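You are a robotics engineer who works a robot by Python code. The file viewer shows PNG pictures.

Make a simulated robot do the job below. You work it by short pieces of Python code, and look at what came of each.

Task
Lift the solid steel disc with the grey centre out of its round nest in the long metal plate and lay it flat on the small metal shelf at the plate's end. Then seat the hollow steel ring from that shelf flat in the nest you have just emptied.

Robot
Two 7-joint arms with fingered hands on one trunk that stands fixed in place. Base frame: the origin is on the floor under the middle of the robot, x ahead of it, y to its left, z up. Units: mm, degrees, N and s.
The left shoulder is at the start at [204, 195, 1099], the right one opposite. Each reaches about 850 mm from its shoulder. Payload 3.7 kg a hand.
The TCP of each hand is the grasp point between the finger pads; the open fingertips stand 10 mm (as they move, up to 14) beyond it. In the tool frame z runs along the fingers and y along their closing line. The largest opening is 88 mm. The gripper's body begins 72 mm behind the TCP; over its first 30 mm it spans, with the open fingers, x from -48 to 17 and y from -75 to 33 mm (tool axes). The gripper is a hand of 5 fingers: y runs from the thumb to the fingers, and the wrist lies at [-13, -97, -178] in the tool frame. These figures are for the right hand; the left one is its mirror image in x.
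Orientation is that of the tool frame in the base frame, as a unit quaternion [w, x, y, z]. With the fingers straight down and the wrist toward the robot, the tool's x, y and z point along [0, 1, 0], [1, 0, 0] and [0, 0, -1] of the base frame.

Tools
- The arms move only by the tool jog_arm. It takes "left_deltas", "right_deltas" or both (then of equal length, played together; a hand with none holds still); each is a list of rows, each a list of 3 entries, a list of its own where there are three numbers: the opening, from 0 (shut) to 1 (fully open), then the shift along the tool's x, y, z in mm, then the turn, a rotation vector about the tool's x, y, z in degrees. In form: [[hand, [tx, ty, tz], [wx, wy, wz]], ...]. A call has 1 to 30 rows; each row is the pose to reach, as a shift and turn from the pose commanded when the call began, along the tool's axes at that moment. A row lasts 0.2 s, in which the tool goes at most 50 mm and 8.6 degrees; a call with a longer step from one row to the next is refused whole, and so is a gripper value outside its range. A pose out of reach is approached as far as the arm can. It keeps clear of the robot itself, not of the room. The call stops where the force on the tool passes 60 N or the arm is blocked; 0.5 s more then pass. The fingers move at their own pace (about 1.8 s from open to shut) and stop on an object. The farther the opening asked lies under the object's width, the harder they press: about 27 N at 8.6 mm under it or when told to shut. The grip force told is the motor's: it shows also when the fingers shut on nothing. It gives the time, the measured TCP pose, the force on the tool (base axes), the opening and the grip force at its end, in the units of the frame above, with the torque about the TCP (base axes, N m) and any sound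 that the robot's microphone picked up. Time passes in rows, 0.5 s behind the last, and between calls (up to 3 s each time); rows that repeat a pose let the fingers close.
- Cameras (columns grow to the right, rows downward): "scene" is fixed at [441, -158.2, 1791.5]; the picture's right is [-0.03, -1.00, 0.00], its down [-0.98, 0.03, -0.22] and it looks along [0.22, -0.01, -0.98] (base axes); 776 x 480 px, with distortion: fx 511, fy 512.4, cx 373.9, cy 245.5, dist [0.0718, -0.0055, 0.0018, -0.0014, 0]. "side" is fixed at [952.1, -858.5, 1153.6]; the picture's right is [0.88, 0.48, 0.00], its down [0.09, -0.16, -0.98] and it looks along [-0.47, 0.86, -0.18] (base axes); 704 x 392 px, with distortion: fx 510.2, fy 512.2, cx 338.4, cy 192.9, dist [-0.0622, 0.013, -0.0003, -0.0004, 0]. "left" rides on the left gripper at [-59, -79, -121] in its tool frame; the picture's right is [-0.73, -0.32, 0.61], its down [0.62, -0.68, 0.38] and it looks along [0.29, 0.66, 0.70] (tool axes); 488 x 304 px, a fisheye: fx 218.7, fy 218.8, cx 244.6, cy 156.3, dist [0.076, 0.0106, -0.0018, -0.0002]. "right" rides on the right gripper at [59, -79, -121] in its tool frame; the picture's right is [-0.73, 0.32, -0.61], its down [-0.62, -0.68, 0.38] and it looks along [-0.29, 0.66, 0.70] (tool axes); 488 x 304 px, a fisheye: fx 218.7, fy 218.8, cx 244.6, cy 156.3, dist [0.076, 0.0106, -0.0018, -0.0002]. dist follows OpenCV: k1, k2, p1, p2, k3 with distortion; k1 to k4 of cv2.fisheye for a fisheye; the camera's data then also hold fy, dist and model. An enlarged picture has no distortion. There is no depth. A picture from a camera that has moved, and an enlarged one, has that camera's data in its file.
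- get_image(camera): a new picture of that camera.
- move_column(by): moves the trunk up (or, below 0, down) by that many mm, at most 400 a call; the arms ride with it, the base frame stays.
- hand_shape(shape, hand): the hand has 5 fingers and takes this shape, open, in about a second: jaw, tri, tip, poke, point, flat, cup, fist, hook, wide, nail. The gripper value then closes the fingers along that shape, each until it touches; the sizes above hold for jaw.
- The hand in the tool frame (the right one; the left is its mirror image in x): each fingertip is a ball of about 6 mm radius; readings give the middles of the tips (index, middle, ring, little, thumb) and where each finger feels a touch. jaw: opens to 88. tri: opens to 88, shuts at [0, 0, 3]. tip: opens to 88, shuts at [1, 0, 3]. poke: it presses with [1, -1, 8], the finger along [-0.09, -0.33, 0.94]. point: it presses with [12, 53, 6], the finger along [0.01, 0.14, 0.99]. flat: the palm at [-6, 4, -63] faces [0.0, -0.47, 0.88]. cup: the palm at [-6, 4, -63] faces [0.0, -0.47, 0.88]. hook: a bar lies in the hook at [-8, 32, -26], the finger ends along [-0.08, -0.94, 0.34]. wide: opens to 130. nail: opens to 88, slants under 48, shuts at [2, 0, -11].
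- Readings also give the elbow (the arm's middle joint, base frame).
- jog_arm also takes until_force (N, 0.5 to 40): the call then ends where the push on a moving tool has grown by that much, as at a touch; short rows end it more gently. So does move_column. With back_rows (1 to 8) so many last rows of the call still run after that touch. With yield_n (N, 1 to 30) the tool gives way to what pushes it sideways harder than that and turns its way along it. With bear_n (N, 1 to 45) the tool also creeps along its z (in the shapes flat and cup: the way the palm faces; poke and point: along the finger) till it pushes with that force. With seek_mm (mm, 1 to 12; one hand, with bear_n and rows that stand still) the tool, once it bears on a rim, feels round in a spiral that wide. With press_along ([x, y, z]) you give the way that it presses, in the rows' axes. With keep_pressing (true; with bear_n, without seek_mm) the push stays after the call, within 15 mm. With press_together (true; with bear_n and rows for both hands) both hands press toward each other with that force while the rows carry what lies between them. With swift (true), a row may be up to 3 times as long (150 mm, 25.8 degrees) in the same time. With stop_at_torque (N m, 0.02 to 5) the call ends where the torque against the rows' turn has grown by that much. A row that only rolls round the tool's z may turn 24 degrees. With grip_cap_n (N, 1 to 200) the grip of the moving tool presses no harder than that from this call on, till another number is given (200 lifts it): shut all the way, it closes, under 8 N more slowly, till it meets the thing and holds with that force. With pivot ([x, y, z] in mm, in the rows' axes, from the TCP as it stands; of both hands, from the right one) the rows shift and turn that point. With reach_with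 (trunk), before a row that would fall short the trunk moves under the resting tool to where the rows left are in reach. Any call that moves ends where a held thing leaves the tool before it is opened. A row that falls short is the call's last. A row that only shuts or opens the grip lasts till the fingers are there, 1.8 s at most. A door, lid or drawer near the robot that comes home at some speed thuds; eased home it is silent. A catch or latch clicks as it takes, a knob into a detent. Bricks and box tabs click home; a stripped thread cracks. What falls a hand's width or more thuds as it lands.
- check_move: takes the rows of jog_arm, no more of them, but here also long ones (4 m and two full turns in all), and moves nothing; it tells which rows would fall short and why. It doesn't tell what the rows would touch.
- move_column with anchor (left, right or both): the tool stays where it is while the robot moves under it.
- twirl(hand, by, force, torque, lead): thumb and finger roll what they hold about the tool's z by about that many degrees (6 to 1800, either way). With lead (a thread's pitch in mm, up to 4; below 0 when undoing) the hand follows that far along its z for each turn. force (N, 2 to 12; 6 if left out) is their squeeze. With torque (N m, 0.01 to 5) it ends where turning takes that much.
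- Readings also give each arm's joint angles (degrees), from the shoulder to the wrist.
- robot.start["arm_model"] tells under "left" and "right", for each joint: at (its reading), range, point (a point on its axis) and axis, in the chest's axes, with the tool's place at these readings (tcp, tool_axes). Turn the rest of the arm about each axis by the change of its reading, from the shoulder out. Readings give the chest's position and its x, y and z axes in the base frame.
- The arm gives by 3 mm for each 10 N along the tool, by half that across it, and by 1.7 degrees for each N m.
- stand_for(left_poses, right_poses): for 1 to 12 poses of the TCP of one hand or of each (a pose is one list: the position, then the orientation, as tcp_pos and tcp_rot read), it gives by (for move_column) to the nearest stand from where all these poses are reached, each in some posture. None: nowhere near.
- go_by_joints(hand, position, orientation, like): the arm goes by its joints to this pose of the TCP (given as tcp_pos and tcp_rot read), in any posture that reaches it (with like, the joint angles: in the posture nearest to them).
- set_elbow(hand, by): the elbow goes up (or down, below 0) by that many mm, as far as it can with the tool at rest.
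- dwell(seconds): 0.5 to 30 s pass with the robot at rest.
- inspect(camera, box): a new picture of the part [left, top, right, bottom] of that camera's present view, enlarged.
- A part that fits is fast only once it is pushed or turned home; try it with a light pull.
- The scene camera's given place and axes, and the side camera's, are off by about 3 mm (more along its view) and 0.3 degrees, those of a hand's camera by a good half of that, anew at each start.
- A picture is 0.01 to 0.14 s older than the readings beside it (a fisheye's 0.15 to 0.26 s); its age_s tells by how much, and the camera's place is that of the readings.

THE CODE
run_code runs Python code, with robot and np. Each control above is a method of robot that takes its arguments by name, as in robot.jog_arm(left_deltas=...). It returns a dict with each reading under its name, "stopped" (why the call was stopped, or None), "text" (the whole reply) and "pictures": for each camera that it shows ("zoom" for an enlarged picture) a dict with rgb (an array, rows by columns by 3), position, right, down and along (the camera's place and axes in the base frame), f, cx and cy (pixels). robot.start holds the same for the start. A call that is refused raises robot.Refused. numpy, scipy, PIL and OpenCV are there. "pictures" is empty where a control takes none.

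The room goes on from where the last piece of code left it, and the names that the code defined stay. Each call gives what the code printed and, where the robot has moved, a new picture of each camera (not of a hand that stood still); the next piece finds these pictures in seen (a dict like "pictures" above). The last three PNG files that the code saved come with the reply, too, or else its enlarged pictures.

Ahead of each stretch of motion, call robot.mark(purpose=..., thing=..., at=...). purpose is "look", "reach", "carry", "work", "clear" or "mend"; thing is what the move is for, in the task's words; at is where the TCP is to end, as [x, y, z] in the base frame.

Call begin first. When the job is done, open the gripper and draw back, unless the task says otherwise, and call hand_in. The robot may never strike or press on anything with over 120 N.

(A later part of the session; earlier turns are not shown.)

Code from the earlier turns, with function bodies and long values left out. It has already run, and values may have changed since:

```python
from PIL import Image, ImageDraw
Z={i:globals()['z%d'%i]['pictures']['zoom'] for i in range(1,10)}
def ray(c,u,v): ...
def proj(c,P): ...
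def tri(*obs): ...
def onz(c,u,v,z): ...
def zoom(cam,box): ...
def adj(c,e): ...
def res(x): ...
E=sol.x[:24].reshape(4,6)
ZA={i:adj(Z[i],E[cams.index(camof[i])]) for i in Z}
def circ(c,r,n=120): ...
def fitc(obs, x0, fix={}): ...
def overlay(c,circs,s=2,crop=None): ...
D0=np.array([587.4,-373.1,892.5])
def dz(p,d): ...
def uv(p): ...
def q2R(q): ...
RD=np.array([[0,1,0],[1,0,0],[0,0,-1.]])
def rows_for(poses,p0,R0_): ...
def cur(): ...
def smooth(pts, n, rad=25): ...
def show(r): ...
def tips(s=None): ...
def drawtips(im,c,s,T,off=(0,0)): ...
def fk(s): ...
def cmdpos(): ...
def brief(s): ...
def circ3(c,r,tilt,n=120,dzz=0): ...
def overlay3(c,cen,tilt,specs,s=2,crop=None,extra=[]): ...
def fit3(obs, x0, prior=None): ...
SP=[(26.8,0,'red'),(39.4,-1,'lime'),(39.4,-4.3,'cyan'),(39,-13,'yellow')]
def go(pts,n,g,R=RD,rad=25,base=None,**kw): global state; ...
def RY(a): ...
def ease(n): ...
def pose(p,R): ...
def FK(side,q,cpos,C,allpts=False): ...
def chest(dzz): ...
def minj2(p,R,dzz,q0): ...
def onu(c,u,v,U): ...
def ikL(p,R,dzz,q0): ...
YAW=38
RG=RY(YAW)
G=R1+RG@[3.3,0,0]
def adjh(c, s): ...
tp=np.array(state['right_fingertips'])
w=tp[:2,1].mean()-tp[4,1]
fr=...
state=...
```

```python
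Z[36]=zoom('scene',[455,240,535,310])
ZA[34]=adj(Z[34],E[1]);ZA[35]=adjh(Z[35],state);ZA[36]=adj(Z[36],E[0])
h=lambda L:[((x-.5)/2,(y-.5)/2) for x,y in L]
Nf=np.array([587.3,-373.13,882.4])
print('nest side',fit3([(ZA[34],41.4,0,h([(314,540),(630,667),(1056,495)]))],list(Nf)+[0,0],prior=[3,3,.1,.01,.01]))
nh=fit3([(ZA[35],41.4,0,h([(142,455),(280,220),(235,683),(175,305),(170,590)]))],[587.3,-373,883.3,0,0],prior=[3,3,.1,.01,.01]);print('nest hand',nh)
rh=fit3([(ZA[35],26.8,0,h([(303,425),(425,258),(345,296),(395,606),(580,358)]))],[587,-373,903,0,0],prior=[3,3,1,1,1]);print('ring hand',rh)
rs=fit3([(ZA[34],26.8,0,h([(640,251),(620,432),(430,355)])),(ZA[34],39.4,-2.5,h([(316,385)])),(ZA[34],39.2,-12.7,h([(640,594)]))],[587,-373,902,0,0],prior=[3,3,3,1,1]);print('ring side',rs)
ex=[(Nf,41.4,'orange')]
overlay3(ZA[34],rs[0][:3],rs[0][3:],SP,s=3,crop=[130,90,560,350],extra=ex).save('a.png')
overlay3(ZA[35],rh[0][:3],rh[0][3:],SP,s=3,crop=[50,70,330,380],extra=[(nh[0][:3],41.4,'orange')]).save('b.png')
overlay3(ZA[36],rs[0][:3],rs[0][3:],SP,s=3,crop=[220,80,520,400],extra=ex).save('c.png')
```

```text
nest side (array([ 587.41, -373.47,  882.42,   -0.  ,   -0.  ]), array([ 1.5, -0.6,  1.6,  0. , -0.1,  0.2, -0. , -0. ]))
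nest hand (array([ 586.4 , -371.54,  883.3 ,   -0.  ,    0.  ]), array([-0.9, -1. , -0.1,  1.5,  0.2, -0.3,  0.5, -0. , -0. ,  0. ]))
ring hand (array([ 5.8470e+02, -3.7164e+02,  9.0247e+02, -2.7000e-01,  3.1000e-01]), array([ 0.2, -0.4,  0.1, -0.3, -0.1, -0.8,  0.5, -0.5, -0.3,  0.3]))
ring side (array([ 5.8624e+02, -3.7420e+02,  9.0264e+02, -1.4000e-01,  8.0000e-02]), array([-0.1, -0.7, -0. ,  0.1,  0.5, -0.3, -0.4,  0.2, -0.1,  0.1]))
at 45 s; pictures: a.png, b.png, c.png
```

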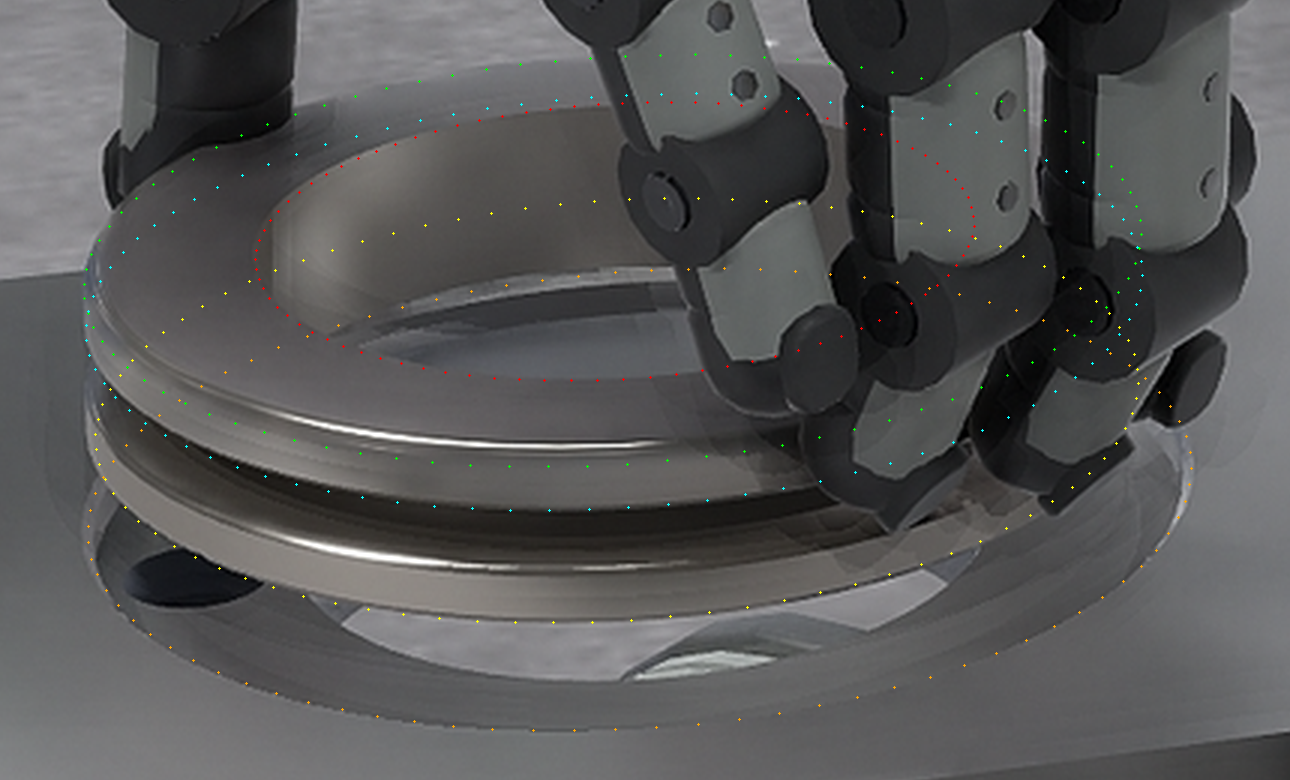

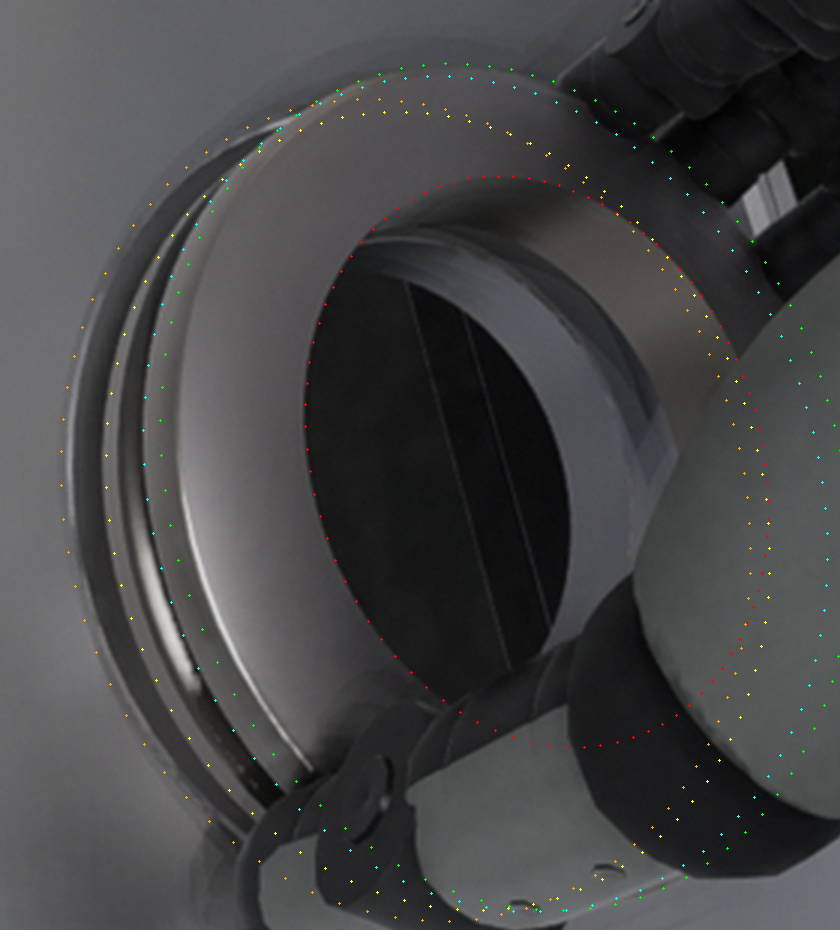

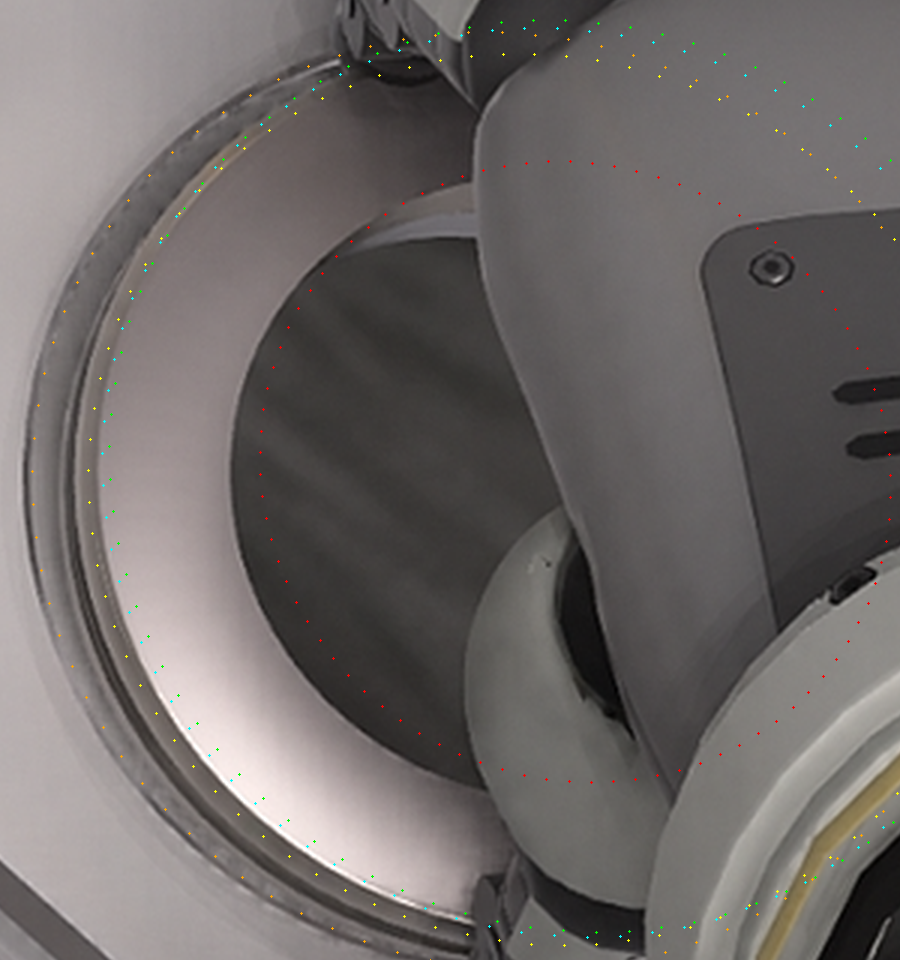

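```python
robot.mark(purpose='carry',thing='hollow steel ring',at=[589,-369.5,893.5])
rows=[[0,[-0.6,1.4,1.2],[0,0,0]]]+[[0,[-0.8,2.0,float(d)],[0,0,0]] for d in np.arange(2.5,15,1.5)]
state=robot.jog_arm(right_deltas=rows,until_force=4);brief(state)
Z[34]=zoom('side',[215,270,325,340]);Z[35]=zoom('right',[160,120,330,290]);Z[36]=zoom('scene',[455,240,535,310])
ZA[34]=adj(Z[34],E[1]);ZA[35]=adjh(Z[35],state);ZA[36]=adj(Z[36],E[0])
overlay3(ZA[34],D0,[0,0],SP[:3],s=3,crop=[130,110,560,350],extra=ex).save('a.png')
Image.fromarray(Z[35]['rgb']).resize((976,976),Image.LANCZOS).save('b.png')
overlay3(ZA[36],D0,[0,0],SP[:2],s=3,crop=[210,80,520,420],extra=ex).save('c.png')
```

```text
stopped: stopped in row 9 (right hand): the force on the tool changed by as much as was asked; the commanded pose now lies on the row's line, as far along as the tool got
clock: 47.6
right_tcp_pos: [588.8, -370.0, 895.9]
right_tcp_rot: [-0.002, 0.707, 0.707, -0.001]
right_ft_force: [-0.1, 0.2, -0.9]
right_torque: [-0.02, 0.03, 0.02]
right_opening: 74.0
right_grasp_force: 27.0
right_shape: jaw
right_fingertips: [[4.8, 40.8, 3.7], [-10.7, 42.2, 4.8], [-24.0, 37.5, 0.1], [-35.9, 38.9, -12.0], [0.1, -43.2, 3.1]]
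right_touch: [[5.0, 37.9, 1.4], [-10.1, 39.1, 4.2], [-21.7, 33.4, 0.0], -, [-0.5, -38.8, 1.6]]
right_joint angles: [-33.1, 85.5, 66.3, 128.0, 65.6, -60.4, 39.7]
right_elbow: [222.9, -527.6, 1070.2]
right joints allow a turn about the tool's z of: [130.0, -210.0]
stopped in row 9 (right hand): the force on the tool changed by as much as was asked; the commanded pose now lies on the row's line, as far along as the tool got
at 48 s; pictures: scene, right, side, a.png, b.png, c.png
```

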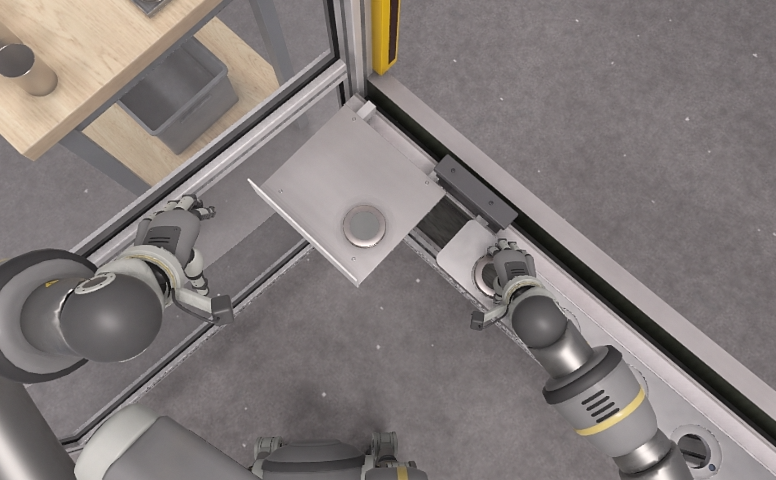

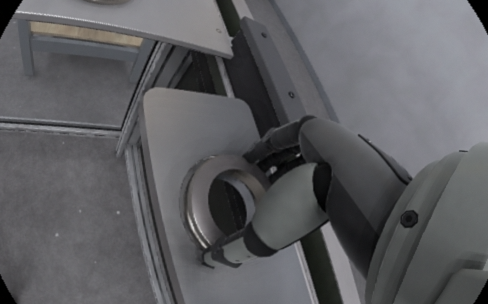

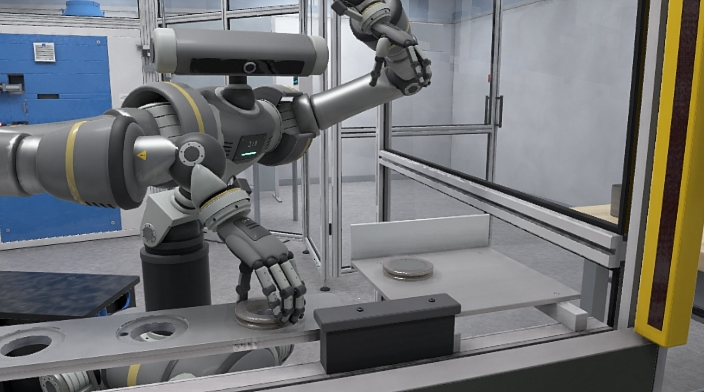

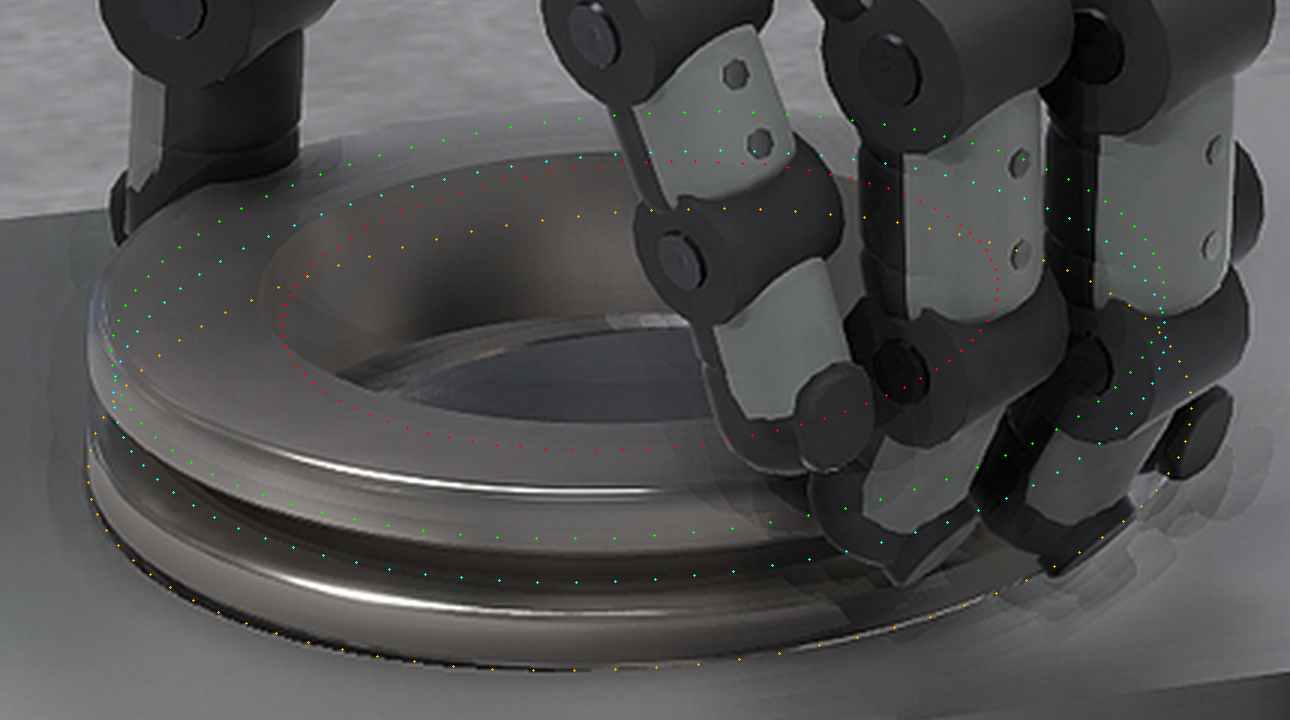

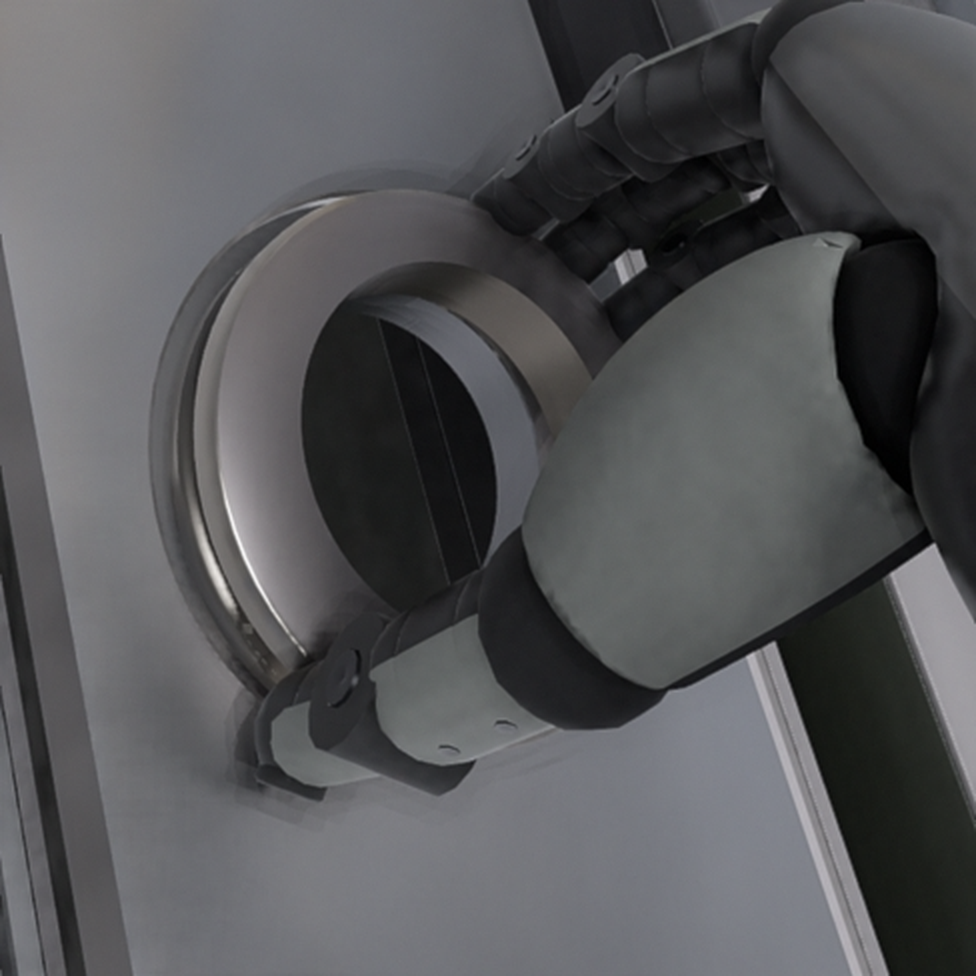

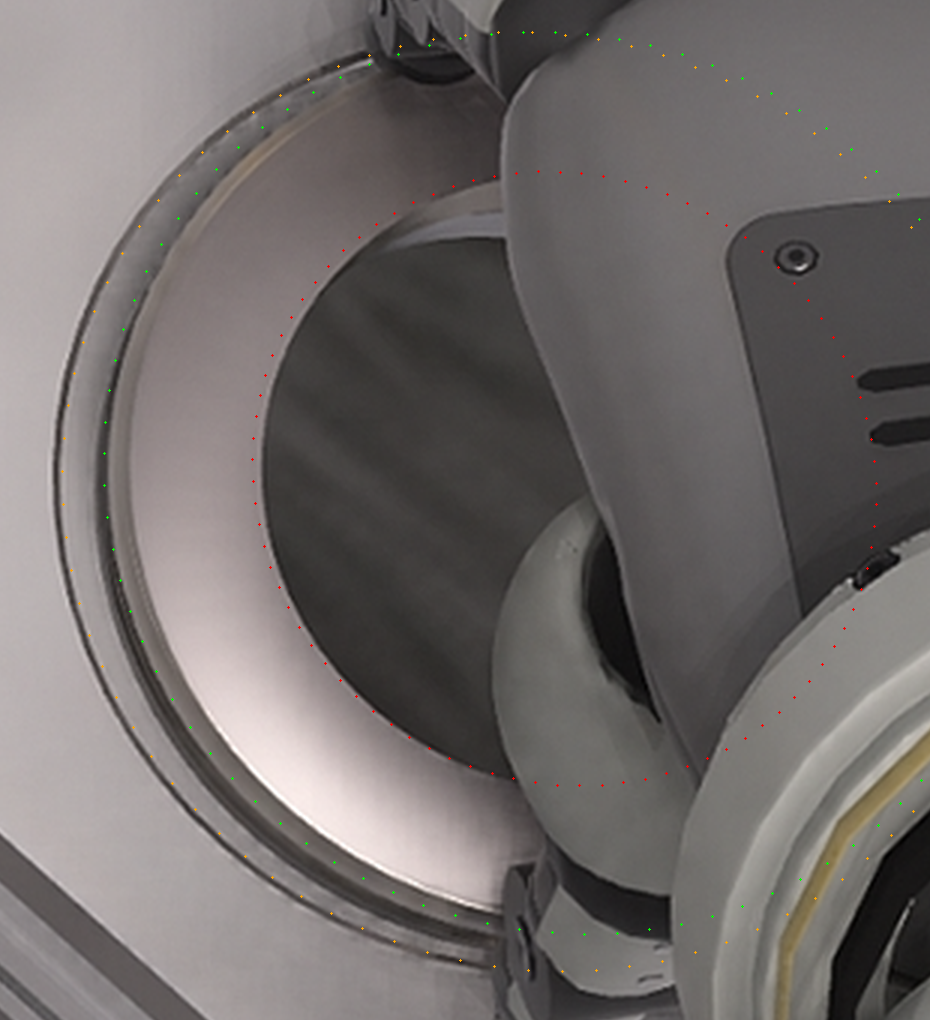

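```python
def hc(L,s,off): return [(x/s-.5+off[0],y/s-.5+off[1]) for x,y in L]
oa=(130,110);oc=(210,80)
ob=[(ZA[34],26.8,0,hc([(600,153),(262,300),(620,424),(400,400),(400,195)],3,oa)),(ZA[34],39.4,-2.5,hc([(88,340)],3,oa)),(ZA[34],39.4,-4.3,hc([(600,553)],3,oa)),
    (ZA[36],26.8,0,hc([(261,460),(480,183),(500,779),(330,278),(340,680)],3,oc))]
rs=fit3(ob,[586,-374,894,0,0],prior=[5,5,5,5,5]);print('ring',rs)
ns=fit3([(ZA[36],41.4,0,hc([(56,470),(370,52),(480,966),(130,240),(150,760)],3,oc)),(ZA[34],41.4,0,hc([(84,480),(560,671),(250,627)],3,oa))],list(Nf)+[0,0],prior=[3,3,.3,.01,.01]);print('nest',ns)
nh=fit3([(ZA[35],41.4,0,h([(150,450),(335,198),(240,680),(180,305),(180,595)]))],[587.3,-373,883.3,0,0],prior=[3,3,.1,.01,.01]);print('nest hand',nh)
rh=fit3([(ZA[35],26.8,0,h([(301,425),(425,262),(345,300),(398,610),(580,363)]))],[587,-373,883.3+rs[0][2]-882.4,rs[0][3],rs[0][4]],prior=[3,3,.1,.1,.1]);print('ring hand',rh)
overlay3(ZA[34],rs[0][:3],rs[0][3:],SP,s=3,crop=[130,110,560,350],extra=ex).save('a.png')
print(cmdpos())
```

```text
ring (array([ 5.8651e+02, -3.7377e+02,  8.9392e+02, -1.9100e+00,  3.7000e-01]), array([ 0.8,  1.4,  0.1, -0.5, -1.1,  2.5,  0.4,  0.6,  2.1, -0.4,  1.5,
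        0.7,  0.1,  0. , -0. , -0.4,  0.1]))
nest (array([ 587.15, -372.92,  882.23,    0.  ,   -0.  ]), array([ 1.3,  1.4, -0.3, -0.2,  0.2,  1.5, -0.2,  0.6, -0. ,  0.1, -0.6,
        0. , -0. ]))
nest hand (array([ 587.25, -371.87,  883.29,   -0.  ,    0.  ]), array([-0.6, -1.4, -1.1,  1.3,  0.7, -0. ,  0.4, -0.1, -0. ,  0. ]))
ring hand (array([ 5.8723e+02, -3.7309e+02,  8.9480e+02, -1.9000e+00,  3.9000e-01]), array([ 0.1, -0.2, -0.4, -1.1, -1.7,  0.1, -0. , -0.2,  0.1,  0.2]))
[ 588.96 -369.86  896.14]
at 48 s; pictures: scene, side, a.png
```

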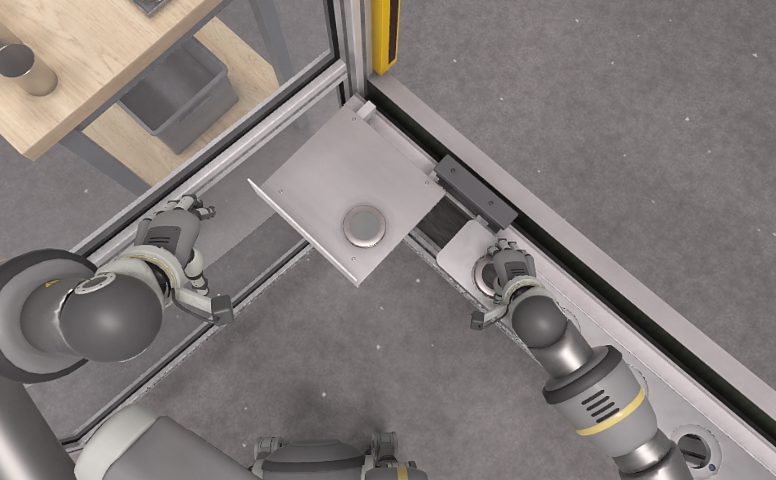

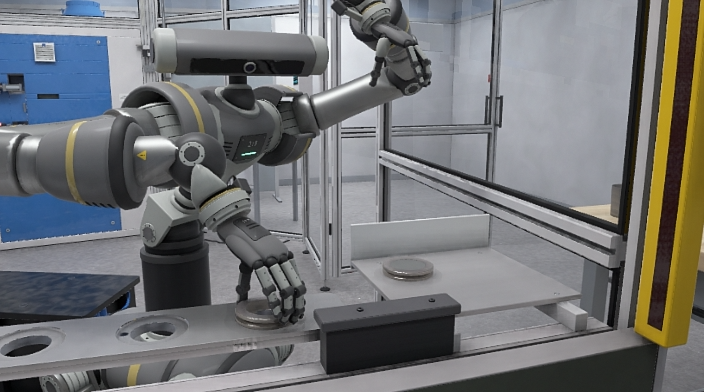

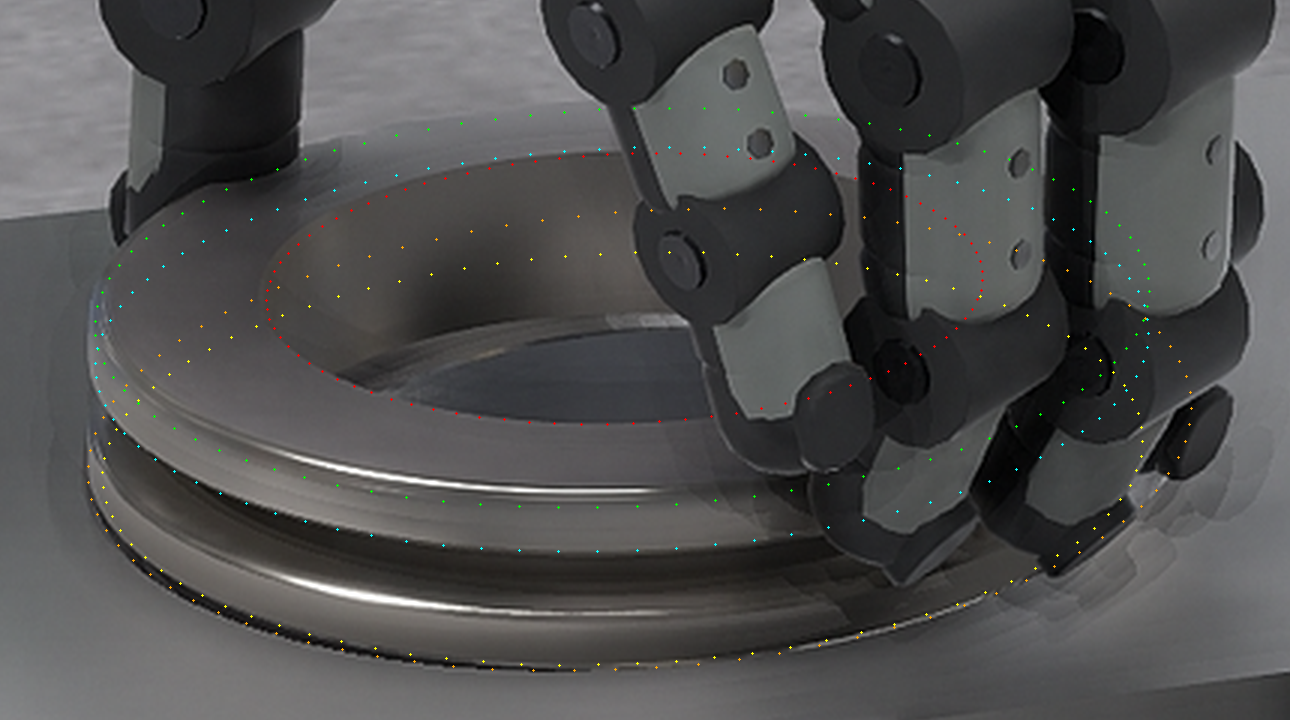

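```python
robot.mark(purpose='carry',thing='hollow steel ring',at=[589.6,-368.1,894])
rows=[[0,[1.0,0.4,0],[0,0,0]],[0,[1.9,0.8,0.3],[0,0,0]]]+[[0,[1.9,0.8,float(d)],[0,0,0]] for d in (1.3,2.3,3.3,4.3,5.3)]
state=robot.jog_arm(right_deltas=rows,until_force=6);brief(state)
def look_nest():
    Z[34]=zoom('side',[215,270,325,340]);Z[35]=zoom('right',[160,120,330,290]);Z[36]=zoom('scene',[455,240,535,310])
    ZA[34]=adj(Z[34],E[1]);ZA[35]=adjh(Z[35],state);ZA[36]=adj(Z[36],E[0])
    overlay3(ZA[34],D0,[0,0],SP[:3],s=3,crop=[130,110,560,350],extra=ex).save('a.png')
    Image.fromarray(Z[35]['rgb']).resize((976,976),Image.LANCZOS).save('b.png')
    overlay3(ZA[36],D0,[0,0],SP[:2],s=3,crop=[210,70,560,420],extra=ex).save('c.png')
look_nest()
```

```text
stopped: None
clock: 49.3
right_tcp_pos: [590.3, -367.4, 893.8]
right_tcp_rot: [0.001, 0.706, 0.708, 0.002]
right_ft_force: [-0.2, 1.1, 3.6]
right_torque: [-0.02, -0.18, 0.02]
right_opening: 73.3
right_grasp_force: 27.5
right_shape: jaw
right_fingertips: [[5.6, 40.0, 4.3], [-10.0, 41.9, 2.5], [-24.1, 38.5, 1.7], [-35.9, 38.9, -12.0], [0.2, -42.1, 3.2]]
right_touch: [[4.5, 38.0, 3.0], [-10.2, 40.5, 4.6], [-23.5, 34.7, 0.9], -, [0.2, -39.5, 1.3]]
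right_joint angles: [-33.3, 85.8, 65.7, 128.1, 64.5, -59.5, 40.5]
right_elbow: [219.8, -529.6, 1072.8]
right joints allow a turn about the tool's z of: [130.0, -210.0]
at 49 s; pictures: scene, side, a.png, b.png, c.png
```

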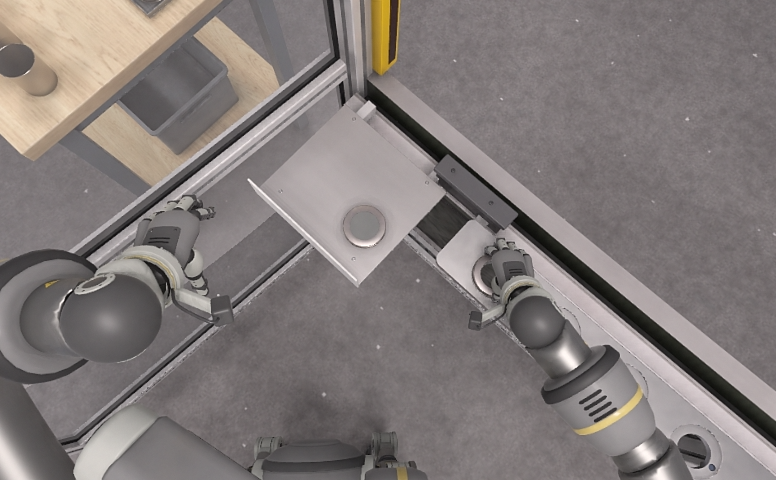

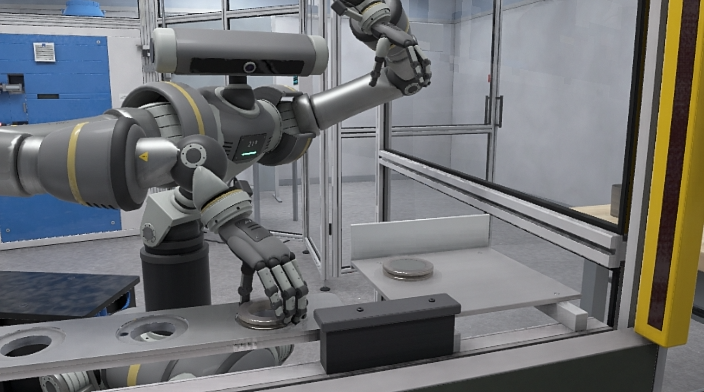

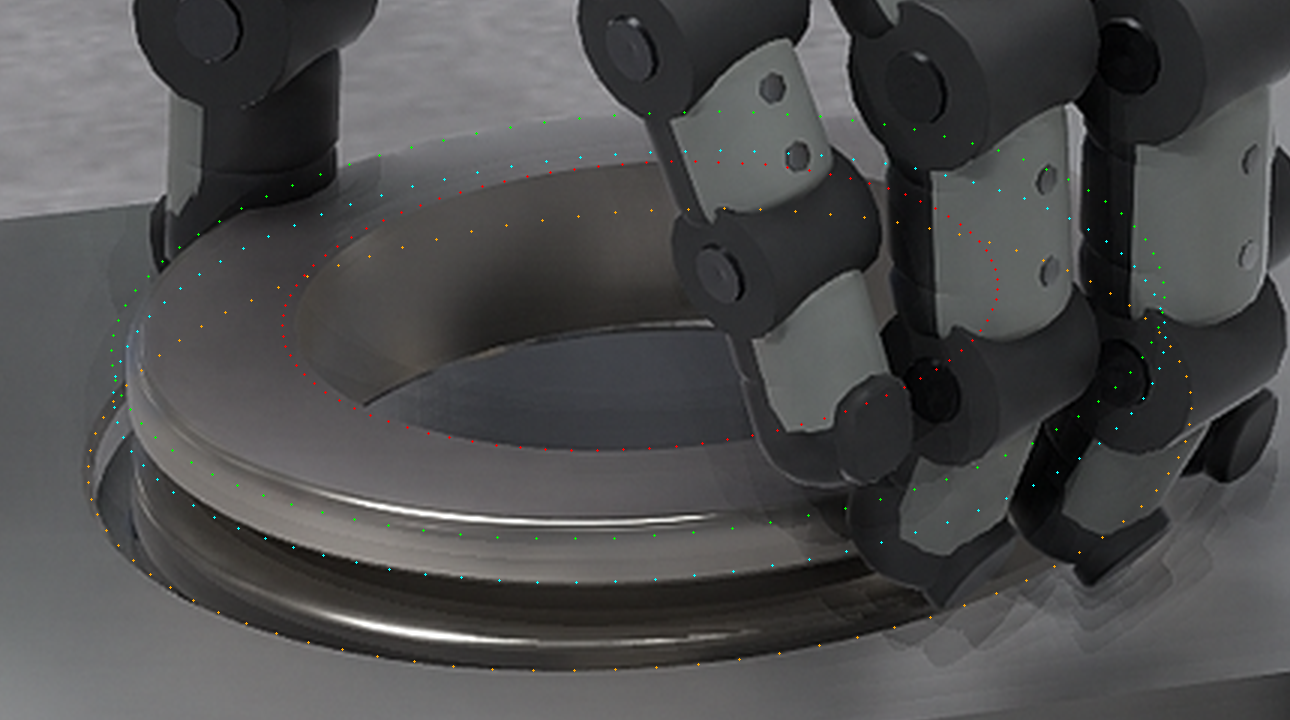

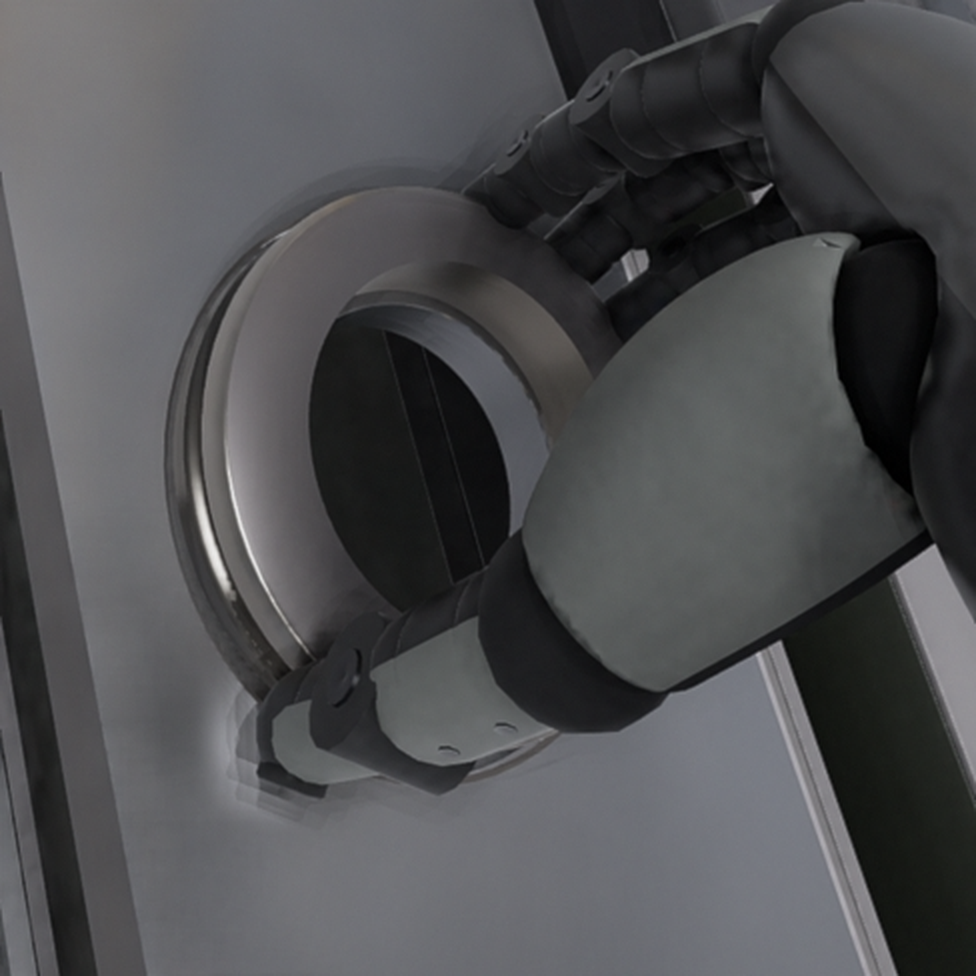

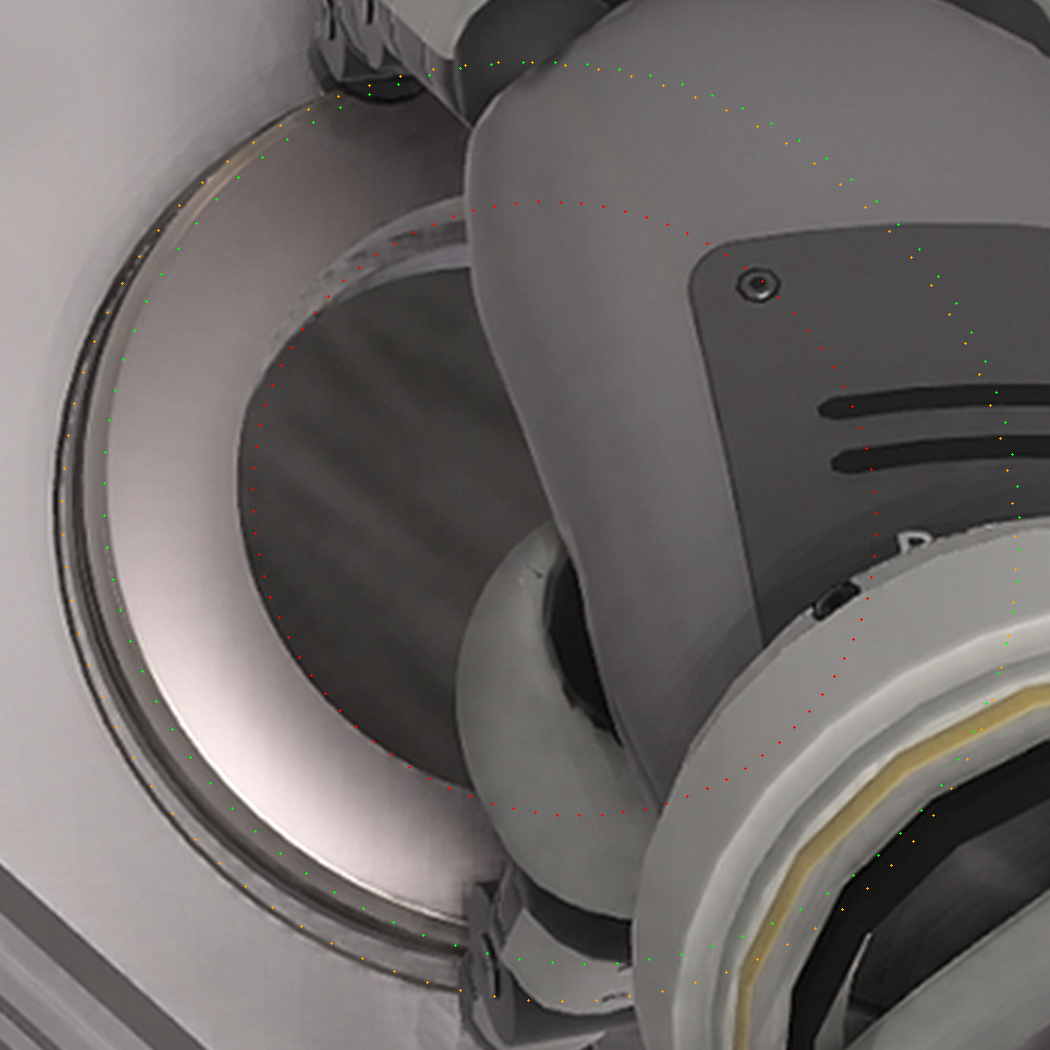

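```python
oc=(210,70)
ob=[(ZA[34],26.8,0,hc([(620,164),(620,451),(400,420),(420,206)],3,oa)),(ZA[34],39.6,-2.5,hc([(126,370)],3,oa)),(ZA[34],39.4,-4.3,hc([(600,583),(800,564),(300,548)],3,oa)),
    (ZA[36],26.8,0,hc([(238,480),(462,198),(470,792),(330,700)],3,oc))]
rs=fit3(ob,[588,-372,892.5,0,0],prior=[5,5,5,5,5]);print('ring',rs)
cp=cmdpos();print(cp)
END=[535,-385,1040]
Pout=smooth([cp+[0,0,1],[cp[0],cp[1],960],END],11,rad=40)
rows=rows_for([(1,cp+[0,0,1],RD)]+[(1,p,RD) for p in Pout],cp,RD)
print(robot.check_move(right_deltas=rows)['text'])
```

```text
ring (array([ 5.8826e+02, -3.7210e+02,  8.9246e+02,  4.9000e-01,  4.0000e-02]), array([-0.8,  0. , -0.1,  1.1,  0.6, -0.2, -0.2,  0.8,  1. ,  1.1,  0.4,
       -0.5,  0.1, -0. , -0. ,  0.1,  0. ]))
[ 589.76 -367.96  890.14]
every row is in reach
right fingertips at the last pose, as now bent (base frame): [[575.0, -379.0, 1036.0], [577.0, -395.0, 1037.0], [573.0, -409.0, 1039.0], [573.0, -421.0, 1052.0], [493.0, -385.0, 1037.0]]
at 49 s; pictures: scene, side
```

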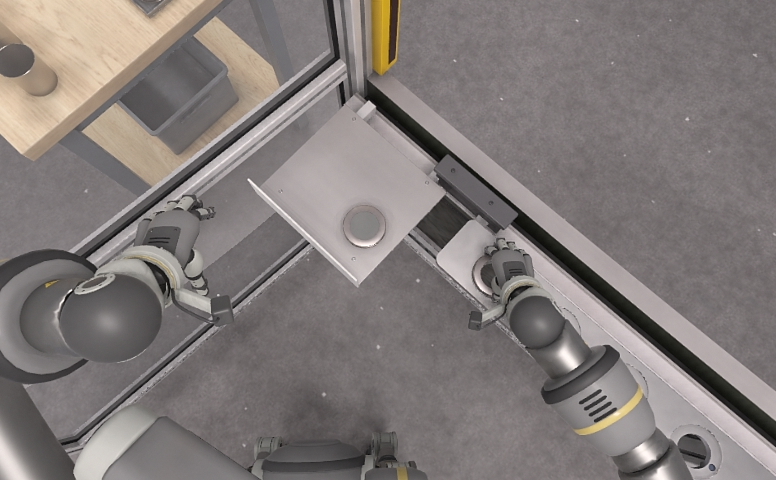

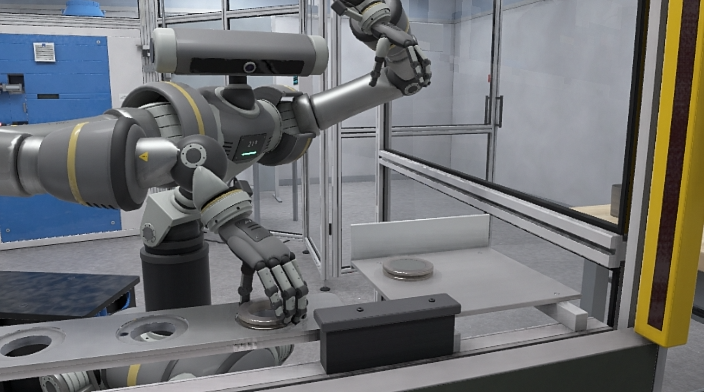

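```python
s0=cp+[0,0,2.2]
Pout=smooth([s0,[cp[0],cp[1],965],END],11,rad=40)
rows=rows_for([(0,s0,RD),(1,s0,RD)]+[(1,p,RD) for p in Pout],cp,RD)
robot.mark(purpose='clear',thing='hollow steel ring',at=END)
state=robot.jog_arm(right_deltas=rows);brief(state)
Z[37]=zoom('side',[215,275,325,345]);Z[38]=zoom('scene',[455,240,535,310]);Z[39]=zoom('side',[355,235,465,300])
ZA[37]=adj(Z[37],E[1]);ZA[38]=adj(Z[38],E[0]);ZA[39]=adj(Z[39],E[1])
Rf=[588.2,-372.2,892.5]
overlay3(ZA[37],Rf,[0,0],SP[:3],s=3,crop=[130,80,560,330],extra=ex).save('a.png')
overlay3(ZA[38],Rf,[0,0],SP[:2],s=2,extra=ex).save('b.png')
overlay3(ZA[39],[684.8,-140.7,895.9],[0,0],SP,s=2).save('c.png')
```

```text
stopped: None
clock: 53.4
right_tcp_pos: [533.8, -384.4, 1041.1]
right_tcp_rot: [0.0, 0.706, 0.708, 0.001]
right_ft_force: [-0.3, -1.2, -0.2]
right_torque: [-0.01, -0.04, -0.01]
right_opening: 87.3
right_grasp_force: 0.0
right_shape: jaw
right_fingertips: [[5.9, 48.2, 2.1], [-10.0, 50.5, 3.2], [-23.3, 50.2, 0.9], [-34.9, 48.0, -15.8], [0.4, -50.1, 0.8]]
right_joint angles: [-15.3, 81.3, 81.4, 129.2, 86.4, -86.3, 30.6]
right_elbow: [203.4, -528.8, 1067.6]
right joints allow a turn about the tool's z of: [60.0, -130.0]
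at 53 s; pictures: scene, right, side, a.png, b.png, c.png
```

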